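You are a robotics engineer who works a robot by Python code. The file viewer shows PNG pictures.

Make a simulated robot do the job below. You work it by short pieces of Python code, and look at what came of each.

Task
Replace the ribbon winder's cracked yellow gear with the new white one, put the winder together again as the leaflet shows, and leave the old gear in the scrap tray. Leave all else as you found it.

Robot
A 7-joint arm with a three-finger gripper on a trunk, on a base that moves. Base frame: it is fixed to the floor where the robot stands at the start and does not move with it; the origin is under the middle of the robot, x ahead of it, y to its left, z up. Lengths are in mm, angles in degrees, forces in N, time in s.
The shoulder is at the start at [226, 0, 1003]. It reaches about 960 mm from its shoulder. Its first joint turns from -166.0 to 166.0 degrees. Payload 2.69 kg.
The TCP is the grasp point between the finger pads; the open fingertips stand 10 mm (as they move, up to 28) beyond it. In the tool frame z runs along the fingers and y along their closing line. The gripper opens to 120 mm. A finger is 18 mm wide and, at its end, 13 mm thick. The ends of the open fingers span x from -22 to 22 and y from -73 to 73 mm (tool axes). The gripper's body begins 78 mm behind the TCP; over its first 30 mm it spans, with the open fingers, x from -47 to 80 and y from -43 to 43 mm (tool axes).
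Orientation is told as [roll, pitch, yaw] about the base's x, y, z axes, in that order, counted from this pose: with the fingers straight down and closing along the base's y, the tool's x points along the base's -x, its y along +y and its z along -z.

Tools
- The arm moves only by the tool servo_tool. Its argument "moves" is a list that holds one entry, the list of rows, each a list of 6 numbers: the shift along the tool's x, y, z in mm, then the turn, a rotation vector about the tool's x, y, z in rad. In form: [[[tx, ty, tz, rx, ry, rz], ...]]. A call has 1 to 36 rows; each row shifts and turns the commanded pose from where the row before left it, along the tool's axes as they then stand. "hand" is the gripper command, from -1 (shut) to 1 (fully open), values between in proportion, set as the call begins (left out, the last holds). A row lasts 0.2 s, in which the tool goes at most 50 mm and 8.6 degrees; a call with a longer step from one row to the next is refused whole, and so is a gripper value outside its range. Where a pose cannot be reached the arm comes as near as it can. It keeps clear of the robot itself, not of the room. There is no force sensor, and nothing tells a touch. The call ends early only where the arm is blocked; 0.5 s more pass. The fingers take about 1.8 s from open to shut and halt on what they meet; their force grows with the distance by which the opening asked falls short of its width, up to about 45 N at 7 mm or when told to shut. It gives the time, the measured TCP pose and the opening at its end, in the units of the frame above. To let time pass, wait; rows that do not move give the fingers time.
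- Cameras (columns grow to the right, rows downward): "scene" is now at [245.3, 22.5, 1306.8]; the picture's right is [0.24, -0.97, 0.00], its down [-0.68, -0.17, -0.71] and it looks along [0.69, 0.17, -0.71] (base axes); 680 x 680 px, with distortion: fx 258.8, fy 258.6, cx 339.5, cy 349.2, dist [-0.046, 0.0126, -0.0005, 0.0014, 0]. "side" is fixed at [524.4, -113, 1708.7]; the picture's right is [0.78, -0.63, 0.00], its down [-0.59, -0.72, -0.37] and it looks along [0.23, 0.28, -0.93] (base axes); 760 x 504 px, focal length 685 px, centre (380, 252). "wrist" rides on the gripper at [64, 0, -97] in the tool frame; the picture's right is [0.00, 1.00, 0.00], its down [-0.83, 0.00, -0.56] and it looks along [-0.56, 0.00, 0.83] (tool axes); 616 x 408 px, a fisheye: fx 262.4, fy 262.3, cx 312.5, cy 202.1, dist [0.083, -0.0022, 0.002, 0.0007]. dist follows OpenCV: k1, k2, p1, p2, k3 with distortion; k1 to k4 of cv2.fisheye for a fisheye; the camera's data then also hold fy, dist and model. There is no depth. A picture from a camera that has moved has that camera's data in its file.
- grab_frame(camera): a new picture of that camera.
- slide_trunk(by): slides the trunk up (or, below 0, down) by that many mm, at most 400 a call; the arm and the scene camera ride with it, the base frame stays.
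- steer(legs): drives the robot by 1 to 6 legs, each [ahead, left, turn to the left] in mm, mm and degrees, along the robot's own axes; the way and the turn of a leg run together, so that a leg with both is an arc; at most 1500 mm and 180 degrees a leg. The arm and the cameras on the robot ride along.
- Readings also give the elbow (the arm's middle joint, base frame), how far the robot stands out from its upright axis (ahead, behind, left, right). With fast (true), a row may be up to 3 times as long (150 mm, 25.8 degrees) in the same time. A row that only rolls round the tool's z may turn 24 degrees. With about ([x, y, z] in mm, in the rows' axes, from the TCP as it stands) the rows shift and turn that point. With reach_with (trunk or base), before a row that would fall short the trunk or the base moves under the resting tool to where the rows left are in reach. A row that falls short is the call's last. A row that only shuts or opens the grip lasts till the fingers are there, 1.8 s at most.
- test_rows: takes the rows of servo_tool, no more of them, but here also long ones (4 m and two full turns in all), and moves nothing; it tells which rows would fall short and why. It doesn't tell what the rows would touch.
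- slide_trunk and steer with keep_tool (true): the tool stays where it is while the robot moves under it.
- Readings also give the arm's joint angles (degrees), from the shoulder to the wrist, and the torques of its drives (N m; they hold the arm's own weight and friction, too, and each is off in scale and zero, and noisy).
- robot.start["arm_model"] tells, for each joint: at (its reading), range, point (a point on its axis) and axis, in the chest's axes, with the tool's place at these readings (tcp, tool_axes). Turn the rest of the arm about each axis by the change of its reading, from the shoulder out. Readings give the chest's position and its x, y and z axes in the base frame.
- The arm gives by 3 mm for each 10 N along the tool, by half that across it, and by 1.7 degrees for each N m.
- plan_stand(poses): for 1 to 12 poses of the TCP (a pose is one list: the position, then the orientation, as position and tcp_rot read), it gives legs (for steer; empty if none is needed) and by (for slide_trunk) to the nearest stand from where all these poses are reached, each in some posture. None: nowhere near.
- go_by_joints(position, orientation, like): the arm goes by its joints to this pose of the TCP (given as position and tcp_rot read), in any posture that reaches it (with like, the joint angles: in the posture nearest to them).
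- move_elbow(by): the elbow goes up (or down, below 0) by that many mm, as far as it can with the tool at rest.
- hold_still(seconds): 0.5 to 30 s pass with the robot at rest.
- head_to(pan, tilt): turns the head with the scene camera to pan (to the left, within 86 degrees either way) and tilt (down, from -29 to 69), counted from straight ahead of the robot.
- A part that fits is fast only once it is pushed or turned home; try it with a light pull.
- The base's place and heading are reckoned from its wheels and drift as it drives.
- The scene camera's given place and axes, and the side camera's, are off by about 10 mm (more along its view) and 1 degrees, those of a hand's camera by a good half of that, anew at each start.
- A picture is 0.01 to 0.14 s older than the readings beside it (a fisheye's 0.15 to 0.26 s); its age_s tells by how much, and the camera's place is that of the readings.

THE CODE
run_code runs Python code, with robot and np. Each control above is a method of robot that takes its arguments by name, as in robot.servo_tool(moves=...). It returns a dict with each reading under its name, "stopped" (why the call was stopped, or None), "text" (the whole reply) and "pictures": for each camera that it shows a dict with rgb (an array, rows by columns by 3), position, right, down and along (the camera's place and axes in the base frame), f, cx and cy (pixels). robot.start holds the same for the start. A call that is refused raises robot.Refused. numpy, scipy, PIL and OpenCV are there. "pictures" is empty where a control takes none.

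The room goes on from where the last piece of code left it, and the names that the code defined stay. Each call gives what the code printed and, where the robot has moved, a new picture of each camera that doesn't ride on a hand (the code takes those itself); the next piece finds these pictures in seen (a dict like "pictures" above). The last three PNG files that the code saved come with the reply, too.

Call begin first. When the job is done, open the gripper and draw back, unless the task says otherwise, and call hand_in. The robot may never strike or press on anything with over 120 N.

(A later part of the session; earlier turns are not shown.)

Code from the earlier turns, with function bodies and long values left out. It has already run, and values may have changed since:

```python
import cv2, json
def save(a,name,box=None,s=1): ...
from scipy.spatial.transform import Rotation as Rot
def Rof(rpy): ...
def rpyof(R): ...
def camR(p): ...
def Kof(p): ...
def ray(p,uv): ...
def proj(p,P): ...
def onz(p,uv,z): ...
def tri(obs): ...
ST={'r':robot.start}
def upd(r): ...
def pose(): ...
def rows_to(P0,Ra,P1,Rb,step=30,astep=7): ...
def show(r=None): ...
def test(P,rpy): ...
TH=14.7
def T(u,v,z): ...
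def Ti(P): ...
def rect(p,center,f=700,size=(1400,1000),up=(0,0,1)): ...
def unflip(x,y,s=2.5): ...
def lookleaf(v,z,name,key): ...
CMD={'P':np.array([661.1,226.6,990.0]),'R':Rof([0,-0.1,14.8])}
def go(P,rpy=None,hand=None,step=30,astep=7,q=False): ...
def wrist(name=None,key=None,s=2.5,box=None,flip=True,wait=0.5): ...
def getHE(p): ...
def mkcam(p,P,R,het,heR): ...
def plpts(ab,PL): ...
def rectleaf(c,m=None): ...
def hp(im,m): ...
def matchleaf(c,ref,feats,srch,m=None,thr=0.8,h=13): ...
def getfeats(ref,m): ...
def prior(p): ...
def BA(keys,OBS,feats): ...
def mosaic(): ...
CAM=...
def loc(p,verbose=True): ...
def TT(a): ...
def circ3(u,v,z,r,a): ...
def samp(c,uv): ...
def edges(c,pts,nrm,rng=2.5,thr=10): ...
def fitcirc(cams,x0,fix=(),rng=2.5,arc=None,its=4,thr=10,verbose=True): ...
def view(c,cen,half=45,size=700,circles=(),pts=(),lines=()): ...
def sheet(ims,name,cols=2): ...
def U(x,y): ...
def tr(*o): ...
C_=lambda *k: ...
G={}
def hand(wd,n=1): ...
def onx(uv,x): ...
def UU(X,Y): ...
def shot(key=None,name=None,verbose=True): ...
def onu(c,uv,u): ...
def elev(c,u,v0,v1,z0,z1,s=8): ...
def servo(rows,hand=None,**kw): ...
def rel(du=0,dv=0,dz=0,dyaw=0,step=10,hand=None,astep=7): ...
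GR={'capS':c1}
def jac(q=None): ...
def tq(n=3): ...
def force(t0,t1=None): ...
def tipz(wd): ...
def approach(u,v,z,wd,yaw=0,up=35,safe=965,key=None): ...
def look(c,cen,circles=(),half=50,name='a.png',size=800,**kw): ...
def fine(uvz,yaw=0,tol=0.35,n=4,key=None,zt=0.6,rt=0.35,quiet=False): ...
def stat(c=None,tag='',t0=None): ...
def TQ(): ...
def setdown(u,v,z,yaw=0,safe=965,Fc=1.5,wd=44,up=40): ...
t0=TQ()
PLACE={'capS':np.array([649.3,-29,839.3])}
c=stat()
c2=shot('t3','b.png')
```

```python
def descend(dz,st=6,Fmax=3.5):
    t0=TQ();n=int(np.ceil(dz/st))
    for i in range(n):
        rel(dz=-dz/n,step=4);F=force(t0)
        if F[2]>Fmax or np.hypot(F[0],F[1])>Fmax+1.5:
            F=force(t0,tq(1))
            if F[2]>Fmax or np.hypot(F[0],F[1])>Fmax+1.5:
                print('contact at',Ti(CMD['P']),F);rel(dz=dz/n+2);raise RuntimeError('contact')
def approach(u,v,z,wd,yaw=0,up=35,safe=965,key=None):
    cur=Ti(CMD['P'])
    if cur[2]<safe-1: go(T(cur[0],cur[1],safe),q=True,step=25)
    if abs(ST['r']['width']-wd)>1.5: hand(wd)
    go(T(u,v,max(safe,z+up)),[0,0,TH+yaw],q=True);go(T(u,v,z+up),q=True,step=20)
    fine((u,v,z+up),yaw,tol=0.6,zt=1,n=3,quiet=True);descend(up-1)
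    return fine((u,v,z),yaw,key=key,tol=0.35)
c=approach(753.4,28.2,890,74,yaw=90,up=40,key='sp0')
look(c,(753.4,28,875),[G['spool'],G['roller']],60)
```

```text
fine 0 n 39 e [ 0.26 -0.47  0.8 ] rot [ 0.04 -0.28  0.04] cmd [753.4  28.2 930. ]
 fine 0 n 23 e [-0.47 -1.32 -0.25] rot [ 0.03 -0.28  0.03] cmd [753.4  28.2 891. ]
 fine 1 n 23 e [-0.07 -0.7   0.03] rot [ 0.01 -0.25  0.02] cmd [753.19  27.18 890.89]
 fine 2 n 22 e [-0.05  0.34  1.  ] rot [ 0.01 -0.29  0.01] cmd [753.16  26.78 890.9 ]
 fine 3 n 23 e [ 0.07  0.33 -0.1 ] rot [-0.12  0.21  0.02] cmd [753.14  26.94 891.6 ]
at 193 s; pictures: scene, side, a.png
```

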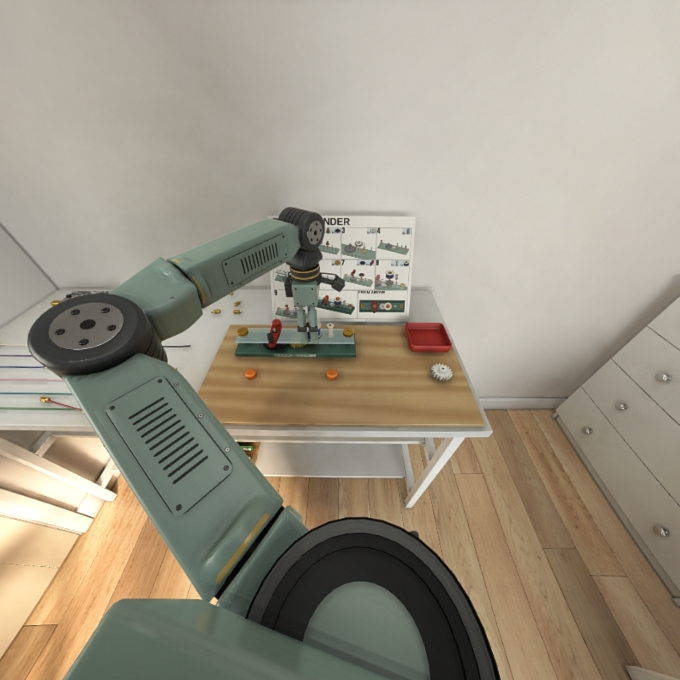

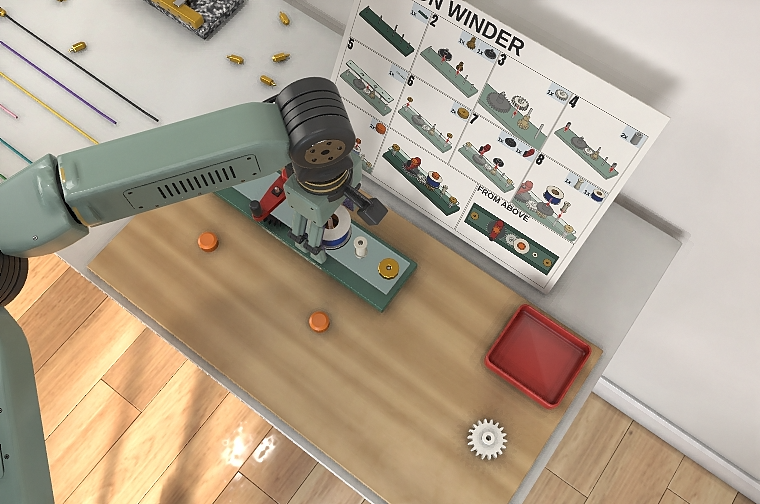

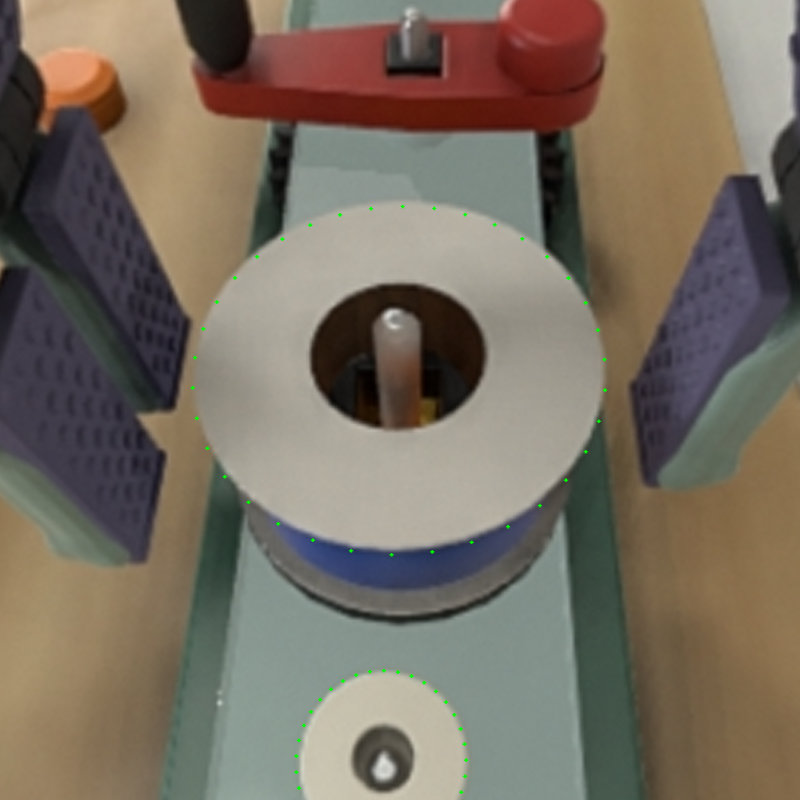

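```python
t0=TQ();hand(51,2);GR['spool']=stat(tag='grip',t0=t0)
for i in range(3):
    rel(dz=1.5);stat(tag='up',t0=t0)
rel(dz=10,step=3);c0=stat(t0=t0)
sheet([view(x,(753.4,28,875),60,800,[G['spool']]) for x in (GR['spool'],c0)],'a.png',2)
```

```text
grip n 26 true [752.41  27.86 890.1 ] t-c [-0.73  0.93 -1.5 ] rpy [-0.28 -0.05 89.97] w 54.8 F [ 0.15 -0.   -0.2 ]
up n 27 true [752.42  27.87 892.03] t-c [-0.71  0.93 -1.07] rpy [-0.28 -0.05 89.98] w 54.8 F [ 0.08  0.02 -0.34]
up n 28 true [752.42  27.94 893.  ] t-c [-0.72  1.   -1.6 ] rpy [-0.28 -0.04 89.96] w 54.8 F [ 0.02 -0.01 -0.27]
up n 29 true [752.47  27.93 894.9 ] t-c [-0.67  1.   -1.2 ] rpy [-0.29 -0.04 89.98] w 54.8 F [ 0.09  0.05 -0.26]
 n 35 true [752.55  28.09 903.83] t-c [-0.59  1.16 -2.27] rpy [-0.29 -0.04 89.97] w 54.8 F [-0.19  0.06 -0.17]
at 200 s; pictures: scene, side, a.png
```

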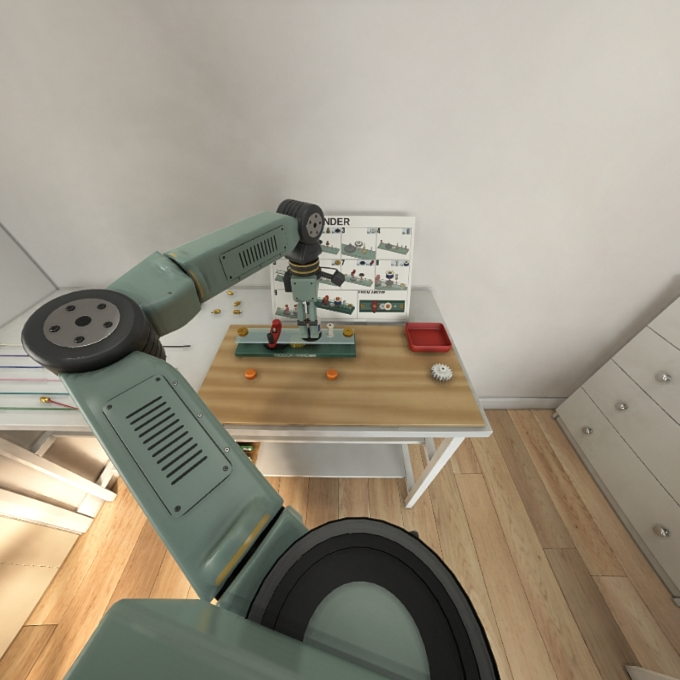

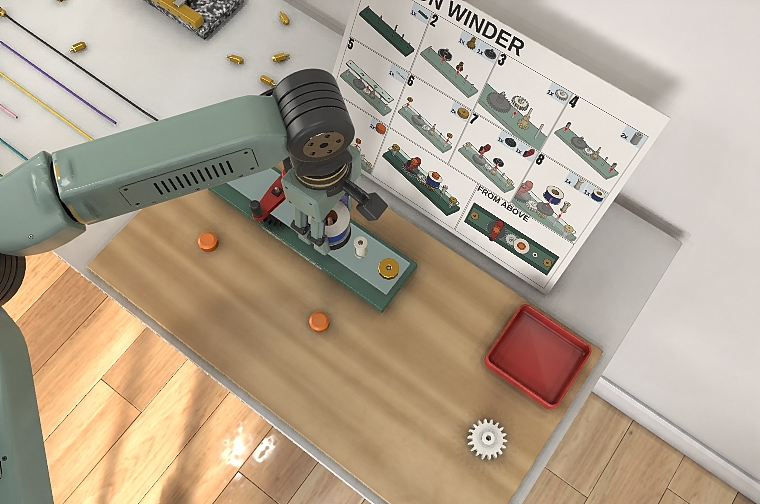

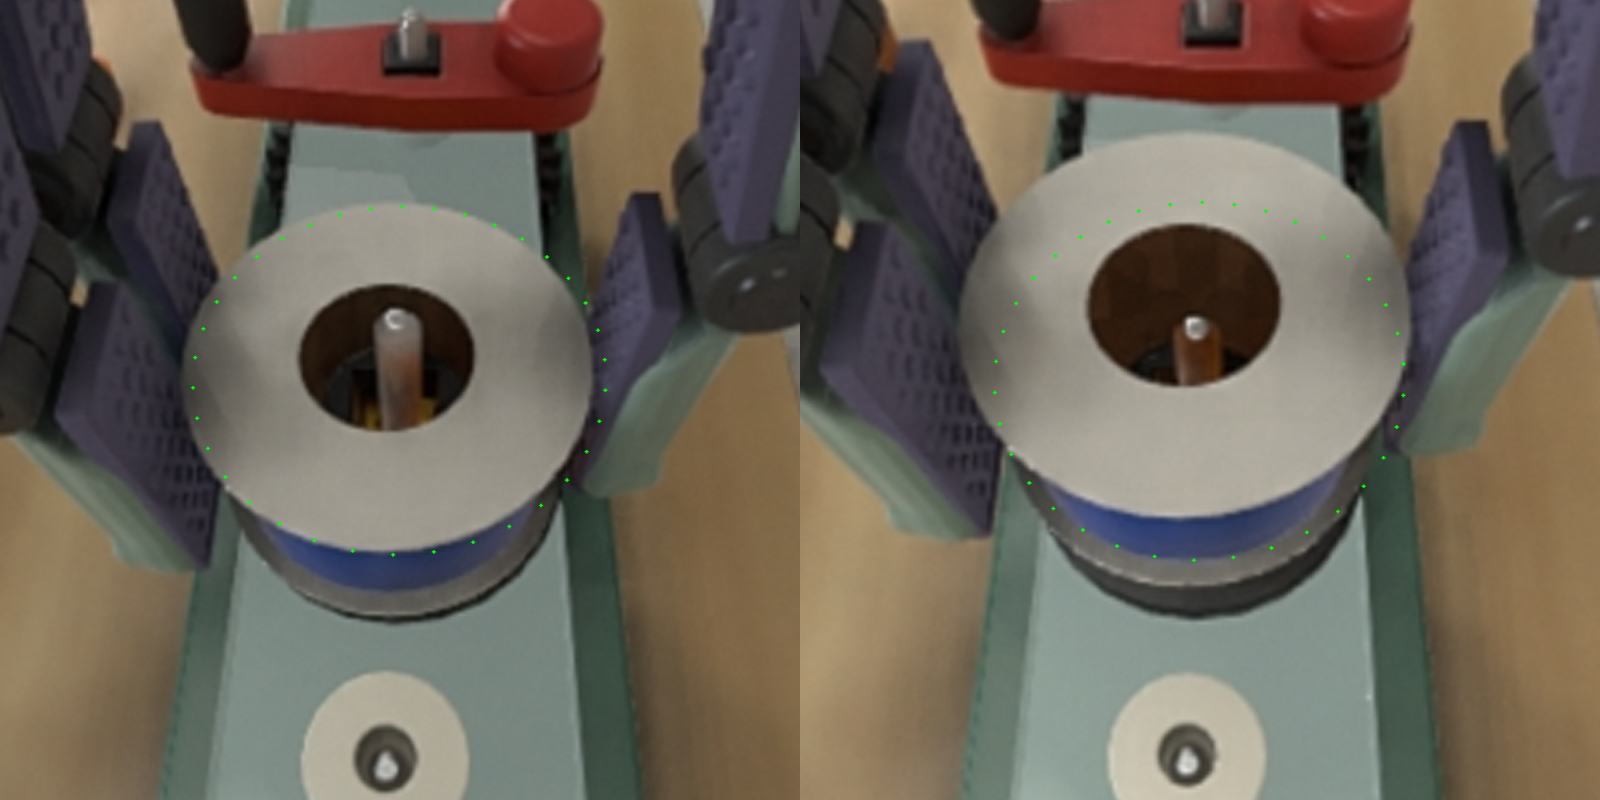

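```python
rel(dz=35,step=6);c=stat(t0=t0);CAM['sp1']=c
PLACE['spool']=setdown(660,-160,842.3,yaw=90)
rel(dz=0.7);hand(74);rel(dz=50,step=15)
go(T(753,-10,965),q=True);hand(120)
go(T(753.3,60,935),q=True);c1=shot('d0')
go(T(753.3,0,925),q=True);c2=shot('d1')
go(T(753.3,150,935),q=True);c3=shot('d2')
go(T(780,30,940),[0,0,TH],q=True);c4=shot('d3')
go(T(715,50,915),[0,-15,TH],q=True);c5=shot('d4')
sheet([view(x,(753.4,28,865),40,600) for x in (c1,c2,c4,c5)]+[view(x,(753.4,123,865),55,600) for x in (c1,c3)],'a.png',3)
```

```text
n 46 true [752.82  27.41 938.9 ] t-c [-0.32  0.47 -2.2 ] rpy [-0.27 -0.02 89.93] w 54.8 F [-0.23 -0.09  0.34]
contact cmd [ 660.  -160.   841.3] meas [ 658.22 -158.1   840.  ] F [0.49 0.3  2.47] i 6
loc n 22 rms 0.04 tcp [751.59  59.82 934.12] rpy [ 0.14 -0.04 89.84] -cmd [-1.71 -0.18 -0.88]
loc n 22 rms 0.04 tcp [754.46   0.23 924.65] rpy [ 0.17 -0.14 89.92] -cmd [ 1.16  0.23 -0.35]
loc n 12 rms 0.03 tcp [754.71 150.3  935.02] rpy [-0.01 -0.12 89.86] -cmd [1.41 0.3  0.02]
loc n 64 rms 0.04 tcp [780.83  30.08 938.85] rpy [ 0.09  0.13 -0.2 ] -cmd [ 0.83  0.08 -1.15]
loc n 71 rms 0.05 tcp [715.11  50.43 914.69] rpy [  0.01 -14.76  -0.03] -cmd [ 0.11  0.43 -0.31]
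at 231 s; pictures: scene, side, a.png
```

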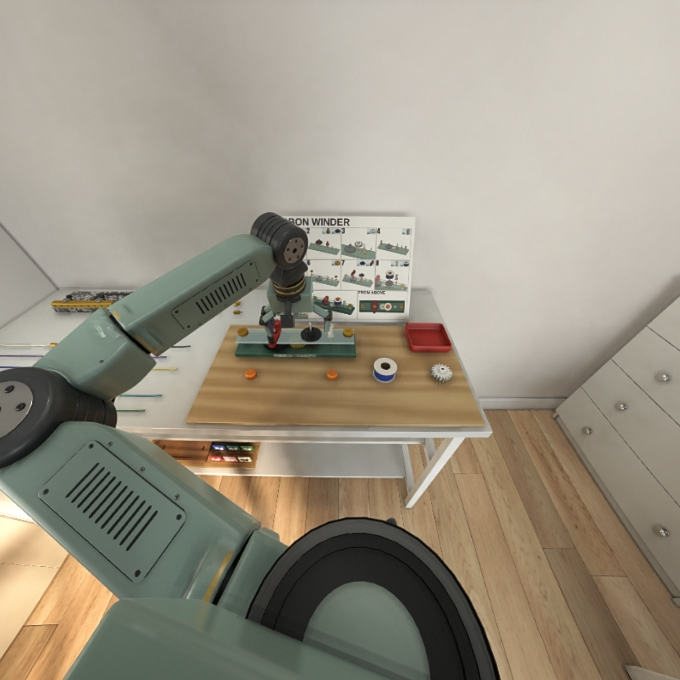

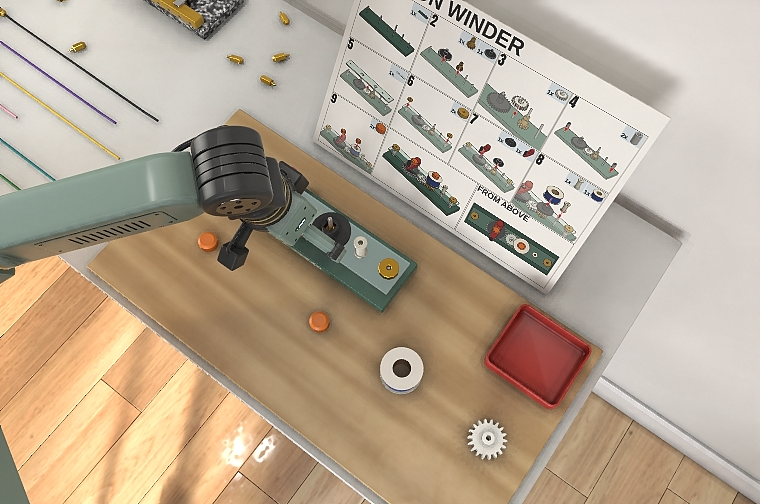

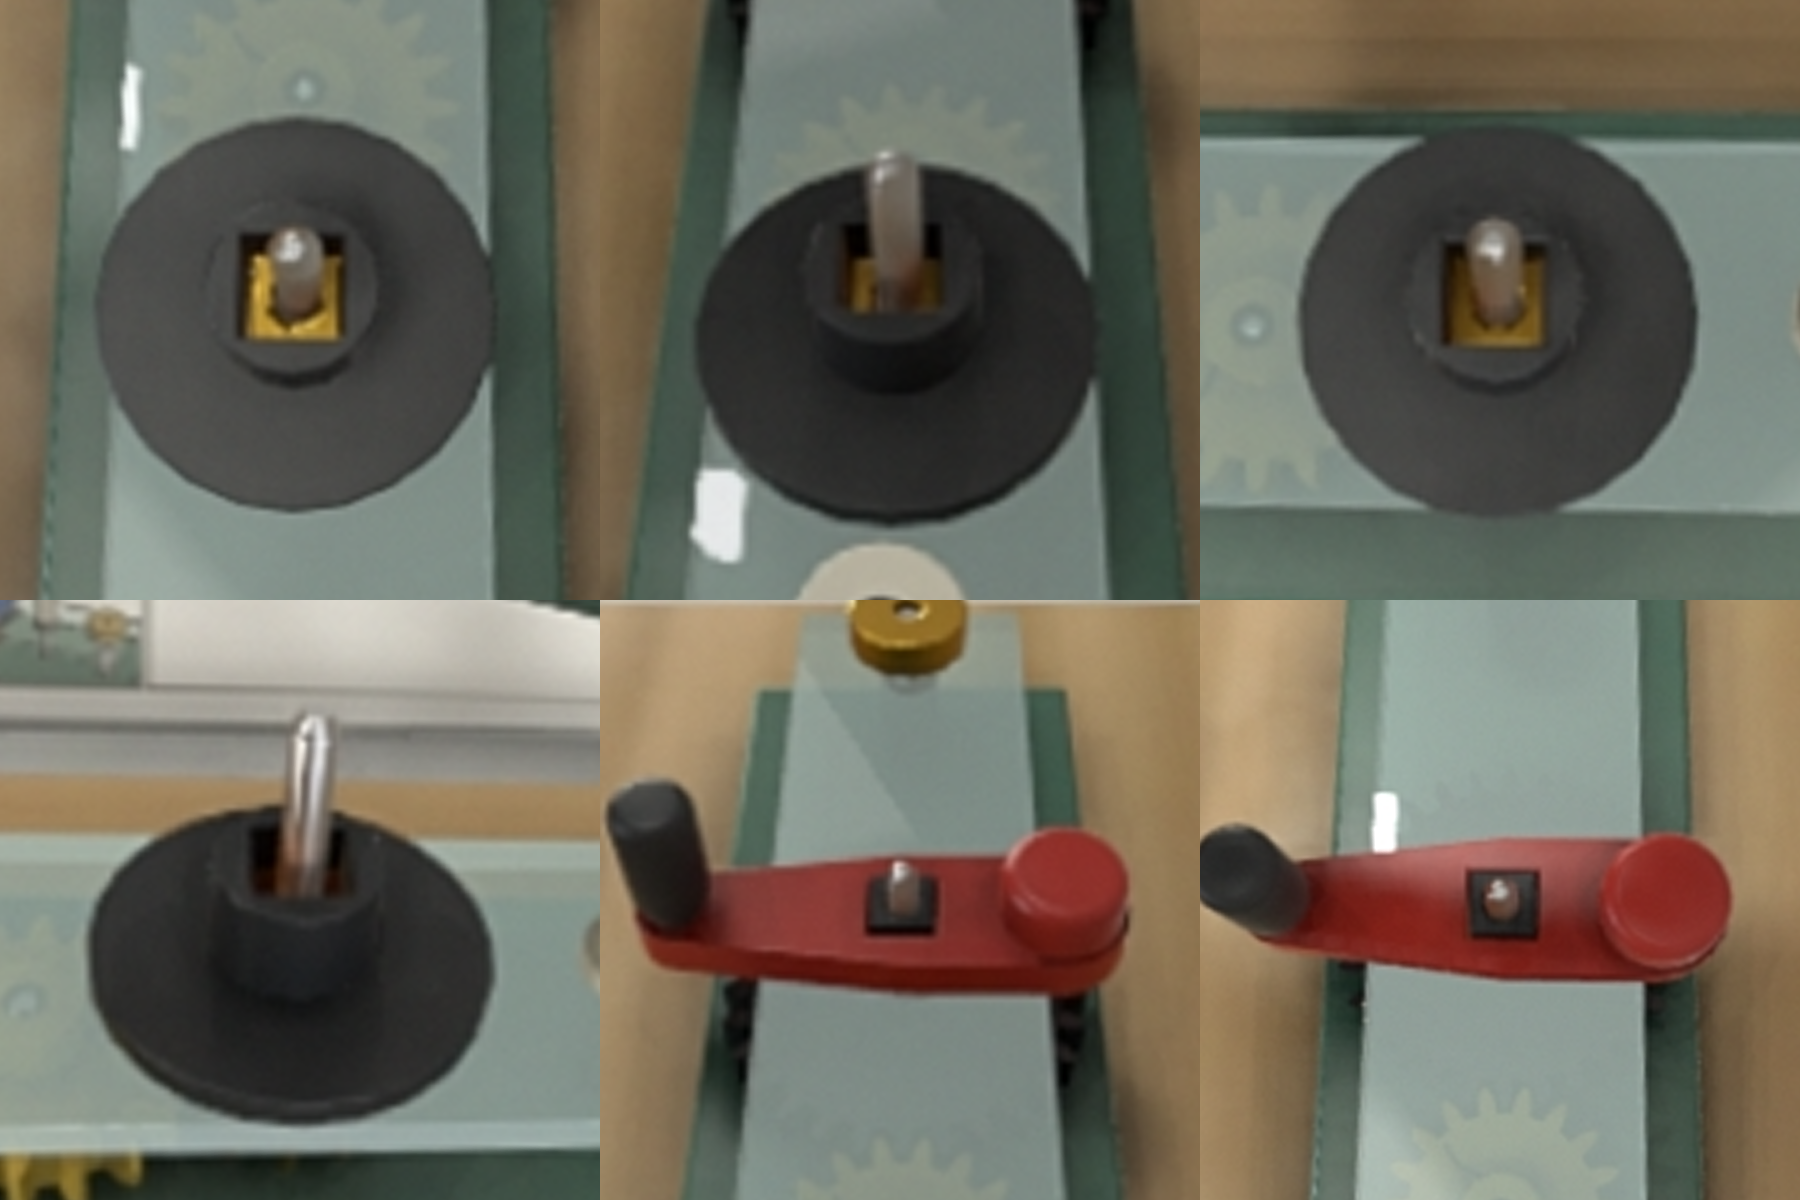

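```python
DD=C_('d0','d1','d3','d4')
G['disc']=fitcirc(DD,(753.4,28,857,28),arc=(80,280))
G['hub']=fitcirc(DD,(753.4,28,871,11),thr=3)
G['roller2']=fitcirc(C_('d0','d1','d3','d4','t3','sp0'),G['roller'])
G['rollerh']=fitcirc(C_('d0','d1','d3','d4','t3','sp0'),(*G['roller'][:3],3.3))
sheet([view(x,(753.4,28,865),40,600,[G['disc'],G['hub']]) for x in DD],'b.png',2)
c=approach(753.5,-22.8,853.5+27.5,32,yaw=90,up=45,key='rol1')
look(c,(753,-22.8,870),[G['roller']],45)
```

```text
circle [752.59  28.47 857.79  27.71] n 157 mad 0.22
circle [752.51  28.67 872.98  11.23] n 236 mad 0.37
circle [753.07 -22.61 885.32   9.05] n 345 mad 0.36
circle [753.12 -22.69 885.71   3.3 ] n 379 mad 0.30
 fine 2 n 58 e [0.04 0.25 0.09] rot [-0.16  0.09  0.14] cmd [753.46 -23.63 927.08]
 fine 0 n 40 e [-0.48 -0.23 -1.53] rot [-0.16  0.1   0.15] cmd [753.46 -23.63 883.08]
 fine 1 n 40 e [-0.48  0.79 -0.6 ] rot [-0.17  0.11  0.15] cmd [753.25 -23.73 881.85]
 fine 2 n 40 e [-0.48 -0.21 -0.56] rot [-0.17  0.12  0.14] cmd [753.03 -23.24 881.56]
 fine 3 n 40 e [-0.46 -0.22 -0.07] rot [-0.13  0.08  0.15] cmd [752.82 -23.34 881.3 ]
at 249 s; pictures: scene, side, b.png, a.png
```

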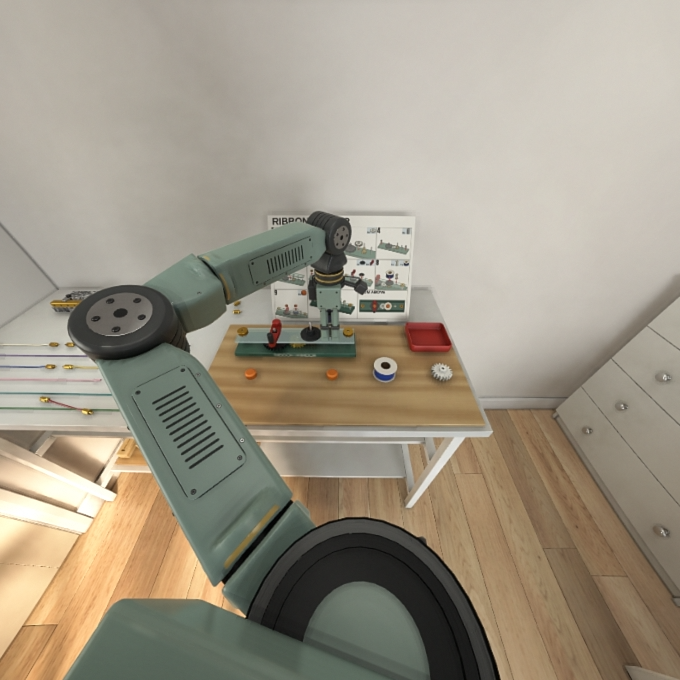

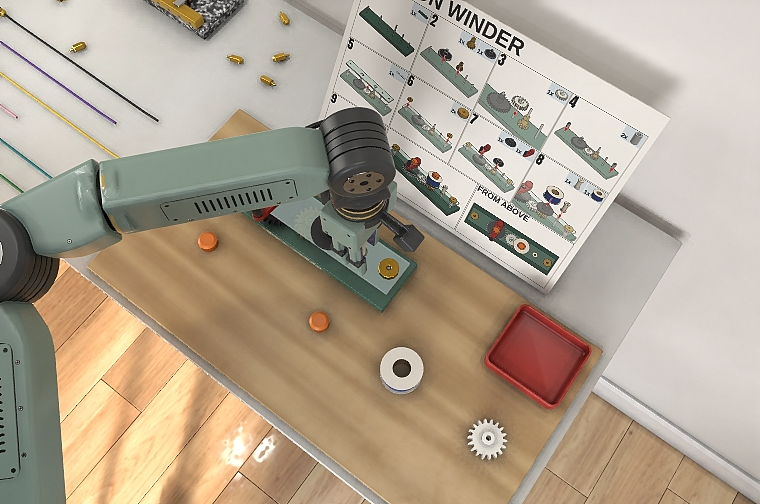

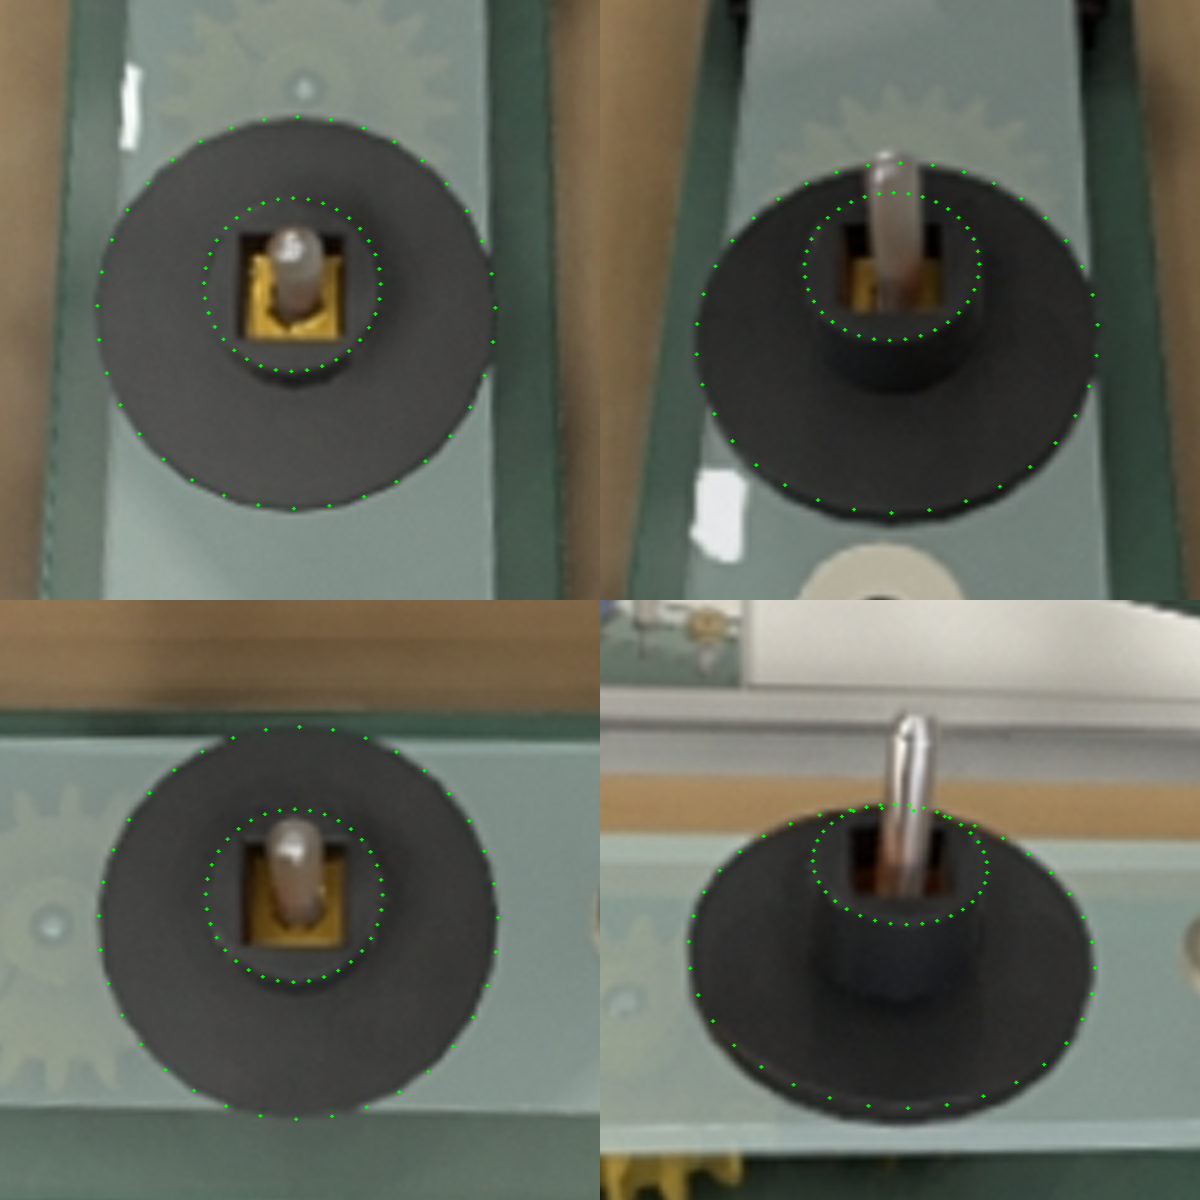

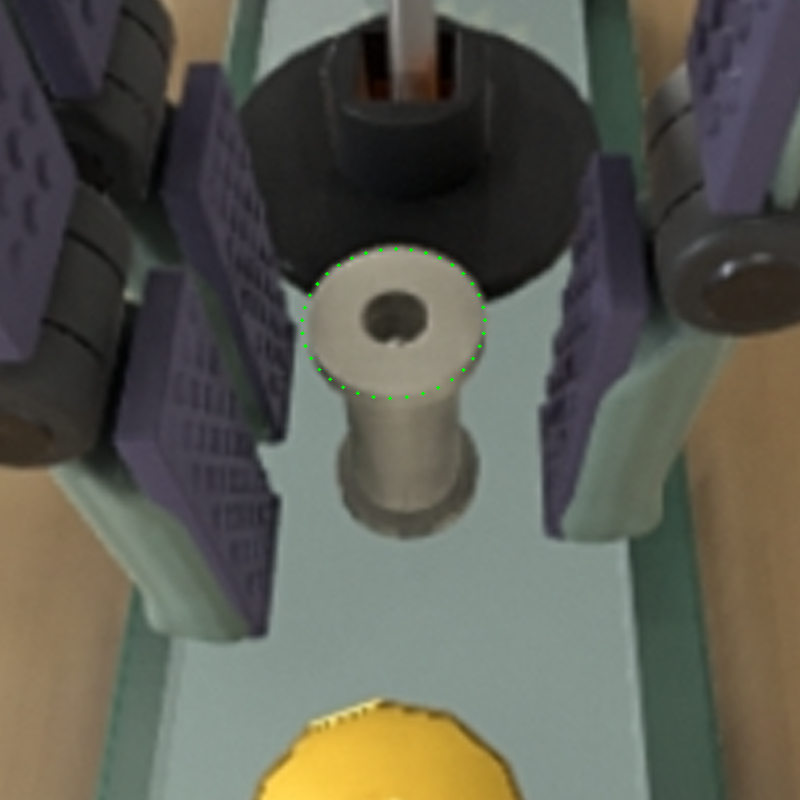

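```python
def lift(dz,t0,st=4,Fmax=4,verbose=False):
    n=int(np.ceil(dz/st))
    for i in range(n):
        rel(dz=dz/n,step=3);F=force(t0)
        if verbose:print(Ti(CMD['P'])[2].round(1),F,end=';')
        if F[2]<-Fmax:
            F=force(t0,tq(1))
            if F[2]<-Fmax: print('held',F);raise RuntimeError('held')
t0=TQ();hand(13,2);GR['roller']=stat(tag='grip',t0=t0)
lift(4,t0,2,verbose=True);c0=stat(t0=t0)
lift(40,t0,5,verbose=True);c=stat(t0=t0);CAM['rol2']=c
sheet([view(x,(753,-22.8,z),50,600,[G['roller']]) for x,z in ((GR['roller'],870),(c0,870),(c,890))],'a.png',3)
```

```text
grip n 41 true [753.7  -22.61 882.22] t-c [0.88 0.73 0.93] rpy [-0.15 -0.12 89.86] w 15.2 F [0.97 0.04 1.06]
883.3 [ 0.49 -0.32 -2.33];885.3 [ 0.08 -0.3  -1.81]; n 41 true [753.74 -22.61 884.5 ] t-c [ 0.92  0.73 -0.8 ] rpy [-0.13 -0.12 89.85] w 15.2 F [-0.01 -0.15 -1.51]
890.3 [ 0.05 -0.14 -1.92];895.3 [-0.17 -0.07 -2.02];900.3 [ 2.76 -1.75 -3.14];905.3 [-0.49 -0.46 -1.69];910.3 [-0.47 -0.45 -1.89];915.3 [ 0.26 -0.54 -1.78];920.3 [-0.93 -0.42 -1.53];925.3 [-0.64 -0.44 -2.06]; n 59 true [752.65 -22.22 924.73] t-c [-0.16  1.11 -0.56] rpy [-0.11 -0.11 89.86] w 15.2 F [-0.47 -0.27 -0.89]
at 259 s; pictures: scene, side, a.png
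```

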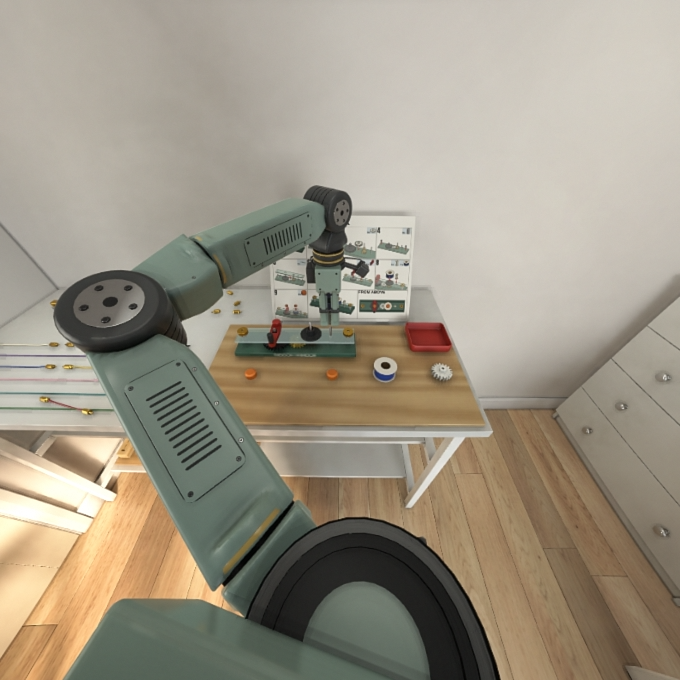

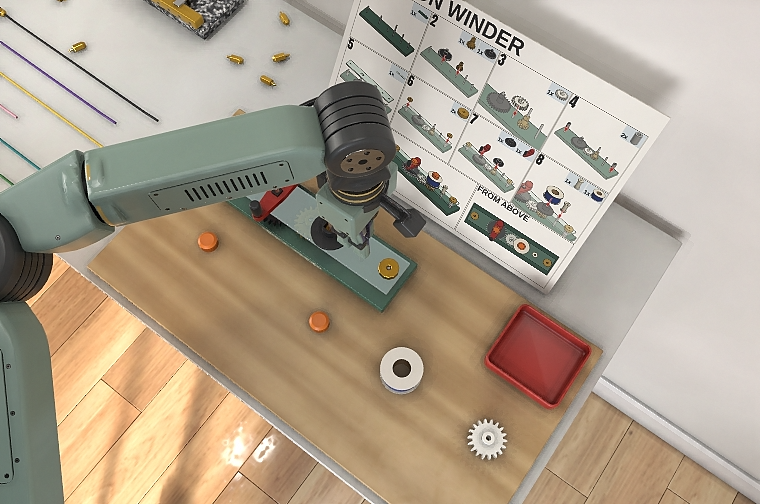

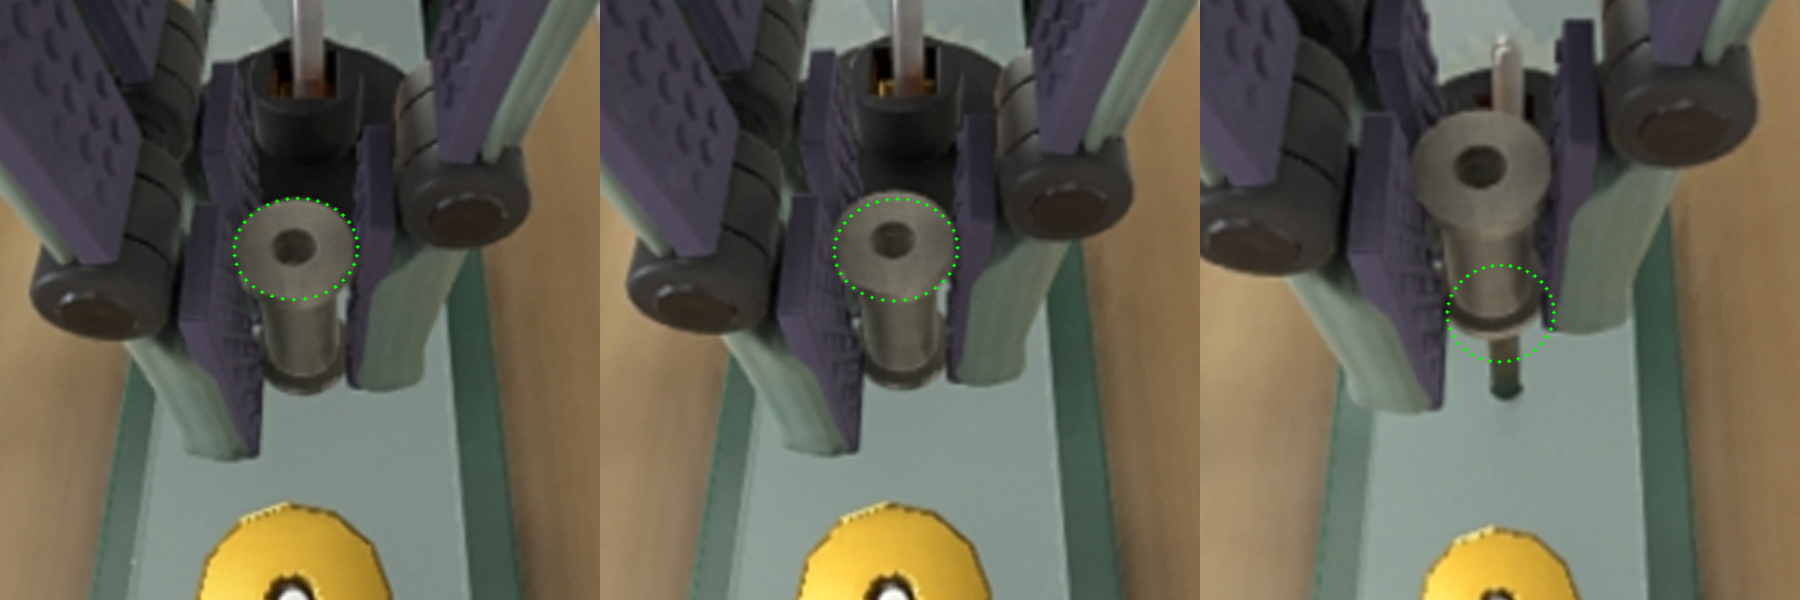

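```python
PLACE['roller']=setdown(770,-160,840,yaw=90,Fc=1.2)
rel(dz=0.6);hand(32);rel(dz=45,step=10);c=shot('rolp')
look(c,(770,-160,828),[],45,'b.png',600)
go(T(770,-160,965),q=True);hand(120)
go(T(780,123,935),[0,0,TH],q=True);c=shot('k0')
go(T(720,140,925),[0,-10,TH],q=True);c=shot('k1')
def ortho(c,u,v,z,hu=55,hv=30,s=10,grid=True):
    V,Uu=np.meshgrid(v+hv-np.arange(2*hv*s)/s,u+hu-np.arange(2*hu*s)/s)
    uv=proj(c,TT(np.stack([Uu,V,V*0+z],-1)).reshape(-1,3)).reshape(*V.shape,2).astype(np.float32)
    im=cv2.remap(c['rgb'],uv[...,0],uv[...,1],cv2.INTER_CUBIC)
    if grid:
        for a in range(-(hu//10)*10,hu+1,10):
            for b in range(-(hv//10)*10,hv+1,10):
                cv2.drawMarker(im,(int((hv-b)*s),int((hu-a)*s)),(255,0,255) if (a or b) else (0,255,0),cv2.MARKER_CROSS,7 if (a or b) else 15,1)
    return im
sheet([ortho(CAM[k],753.9,122.8,864.5,60,25) for k in ('k0','k1','d2')],'a.png',3)
```

```text
contact cmd [ 770. -160.  839.] meas [ 768.62 -158.95  839.1 ] F [0.14 0.14 1.56] i 6
loc n 48 rms 0.04 tcp [ 770.69 -158.18  884.57] rpy [ 0.34 -0.22 89.85] -cmd [ 0.69  1.82 -0.03]
loc n 64 rms 0.04 tcp [781.29 123.08 935.32] rpy [-0.01  0.22 -0.01] -cmd [1.29 0.08 0.32]
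loc n 62 rms 0.04 tcp [720.21 139.2  926.11] rpy [-0.08 -9.99  0.03] -cmd [ 0.21 -0.8   1.11]
at 282 s; pictures: scene, side, b.png, a.png
```

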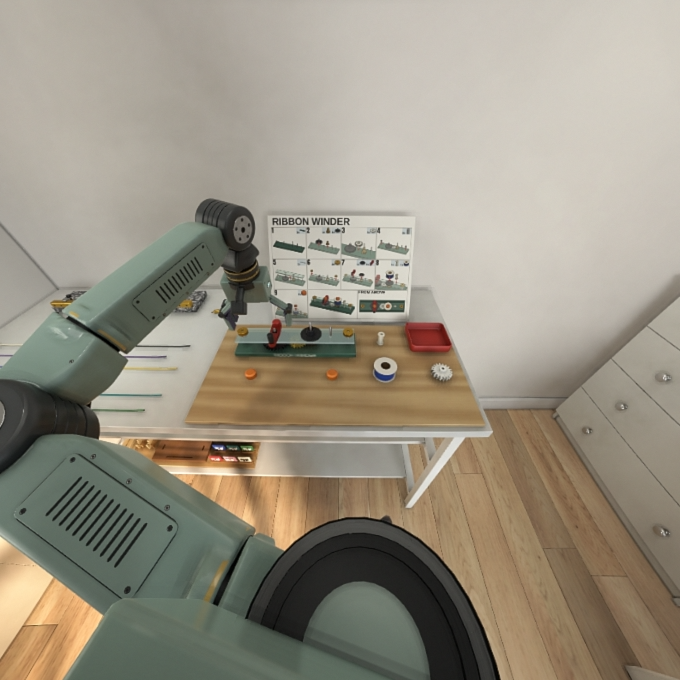

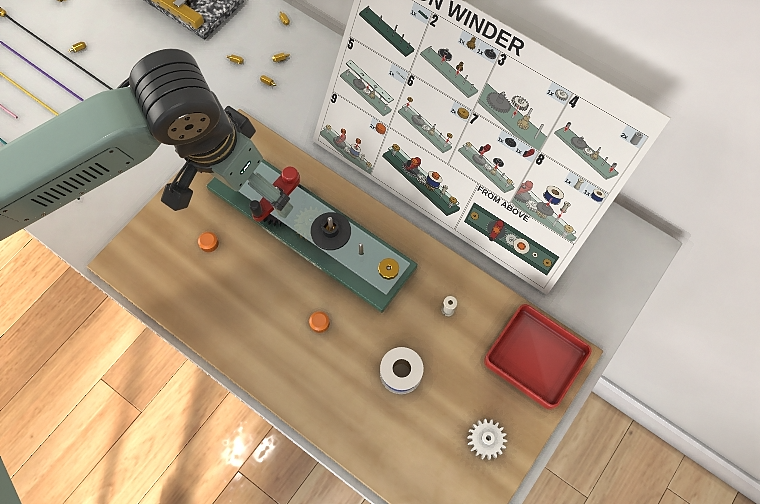

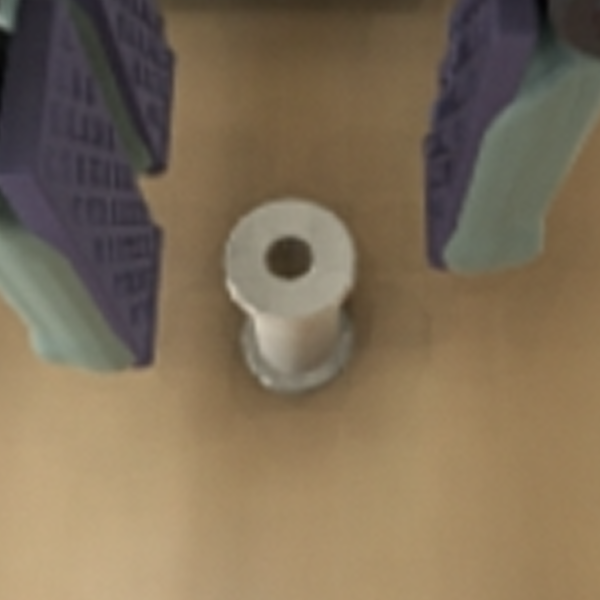

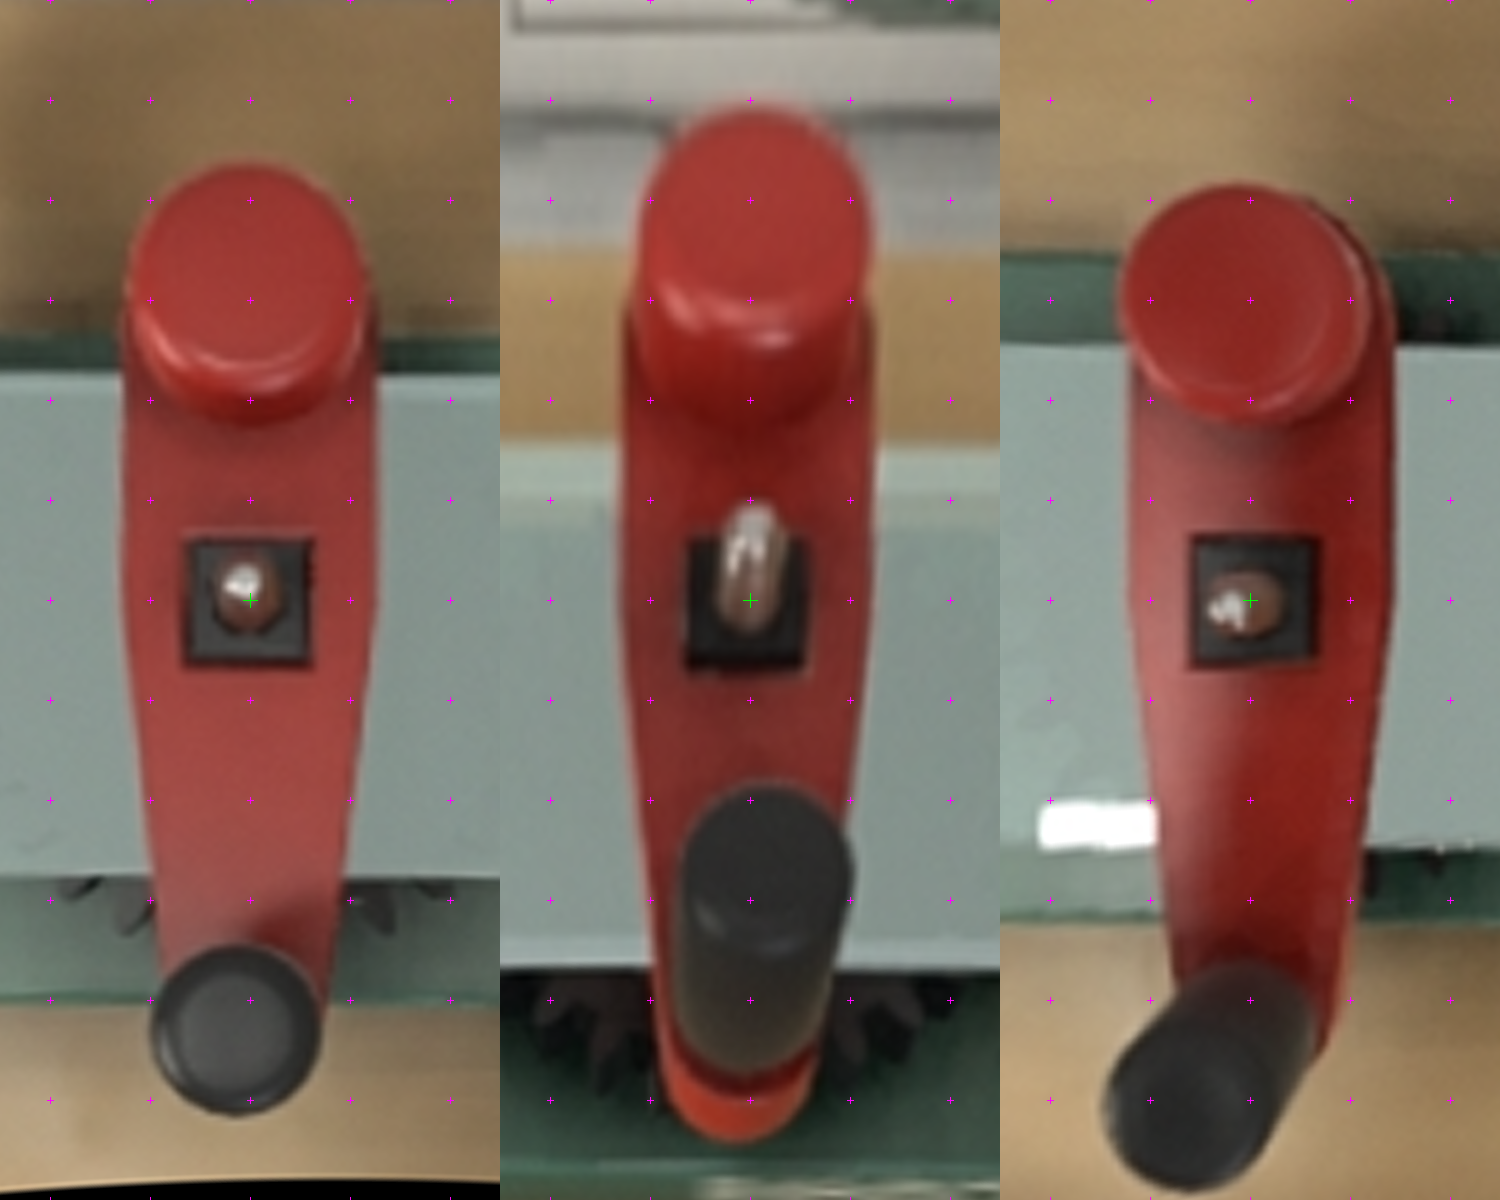

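```python
c=approach(753.9+10,122.7,884.5,42,yaw=-0.8,up=40,key='k2')
t0=tq(1);hand(20,2);GR['crank']=stat(tag='grip',t0=t0)
lift(4,t0,2,verbose=True);c0=stat(t0=t0)
sheet([view(x,(754,122.8,865),55,700) for x in (c,GR['crank'],c0)],'a.png',3)
```

```text
fine 0 n 86 e [-0.1  -0.27  0.48] rot [ 0.05 -0.05  0.1 ] cmd [763.9 122.7 924.5]
 fine 0 n 51 e [-0.23 -1.   -1.06] rot [ 0.04 -0.03  0.09] cmd [763.9 122.7 885.5]
 fine 1 n 53 e [-0.22  0.05 -0.02] rot [ 0.03 -0.02  0.09] cmd [763.8  122.   884.74]
grip n 50 true [764.15 122.65 884.5 ] t-c [ 0.36  0.66 -0.25] rpy [-0.03  0.03 -0.89] w 26.1 F [ 0.    0.07 -0.19]
886.7 [-0.2  -0.45 -1.01];888.7 [ 0.08  0.51 -0.95]; n 54 true [764.17 122.55 888.27] t-c [ 0.37  0.55 -0.48] rpy [-0.02  0.06 -0.89] w 26.1 F [ 0.01 -0.07 -0.41]
at 297 s; pictures: scene, side
```

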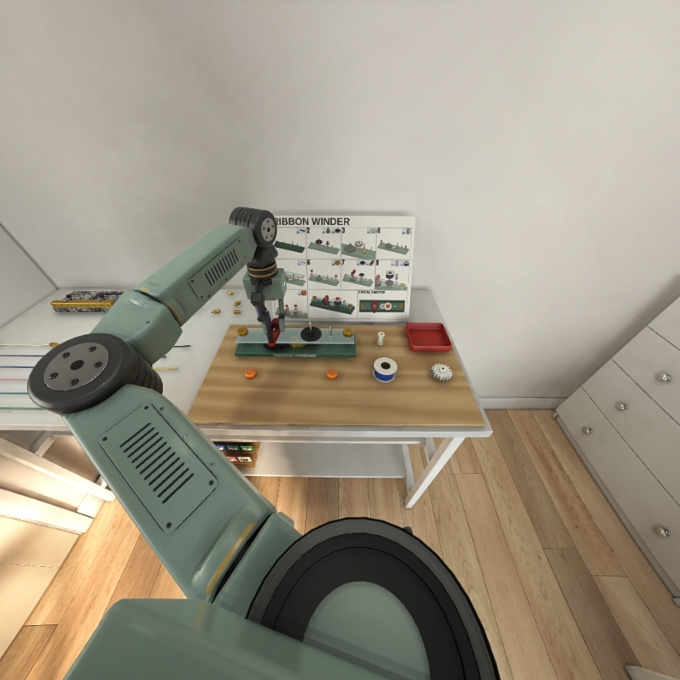

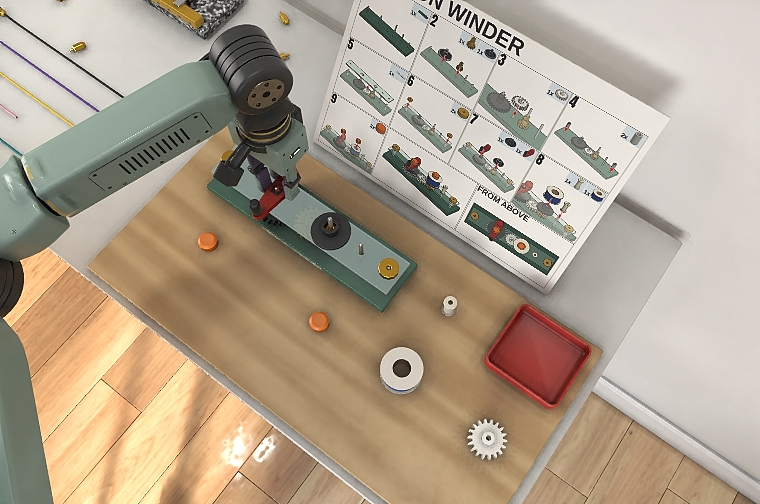

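```python
lift(30,t0,5);c=stat(t0=t0);CAM['k3']=c
sheet([view(x,(754,122.8,865),55,600) for x in (GR['crank'],c0,c)],'b.png',3)
PLACE['crank']=setdown(600,-230,840.5,yaw=-0.8,Fc=1.2)
rel(dz=0.6);hand(42);rel(dz=50,step=10);c=shot('kp')
look(c,(590,-230,820),[],60,'c.png',600)
c=approach(752.9,28.2,859.5+29,38,yaw=0,up=45,key='d5')
look(c,(753,28,865),[G['disc'],G['hub']],45)
```

```text
n 73 true [764.56 122.27 917.95] t-c [ 0.76  0.27 -0.8 ] rpy [-0.03  0.02 -0.9 ] w 26.1 F [-0.45 -0.18  0.12]
contact cmd [ 600.  -230.   839.5] meas [ 600.76 -227.39  839.8 ] F [ 0.7  -0.02  2.03] i 6
loc n 15 rms 0.08 tcp [ 601.73 -227.81  889.7 ] rpy [-0.02  0.1  -0.93] -cmd [ 1.73  2.19 -0.4 ]
 fine 2 n 73 e [-0.29  0.16  0.35] rot [-0.23 -0.19 -0.09] cmd [751.74  27.14 933.83]
 fine 0 n 49 e [-0.46  0.14 -0.19] rot [-0.23 -0.22 -0.11] cmd [751.74  27.14 889.83]
 fine 1 n 49 e [-0.47  0.16 -0.25] rot [-0.23 -0.22 -0.11] cmd [751.53  27.21 889.74]
 fine 2 n 49 e [-0.47  0.15 -0.24] rot [-0.23 -0.22 -0.11] cmd [751.32  27.28 889.63]
 fine 3 n 50 e [ 0.56 -0.81  0.73] rot [-0.22 -0.24 -0.13] cmd [751.11  27.35 889.52]
at 336 s; pictures: scene, side, b.png, c.png, a.png
```

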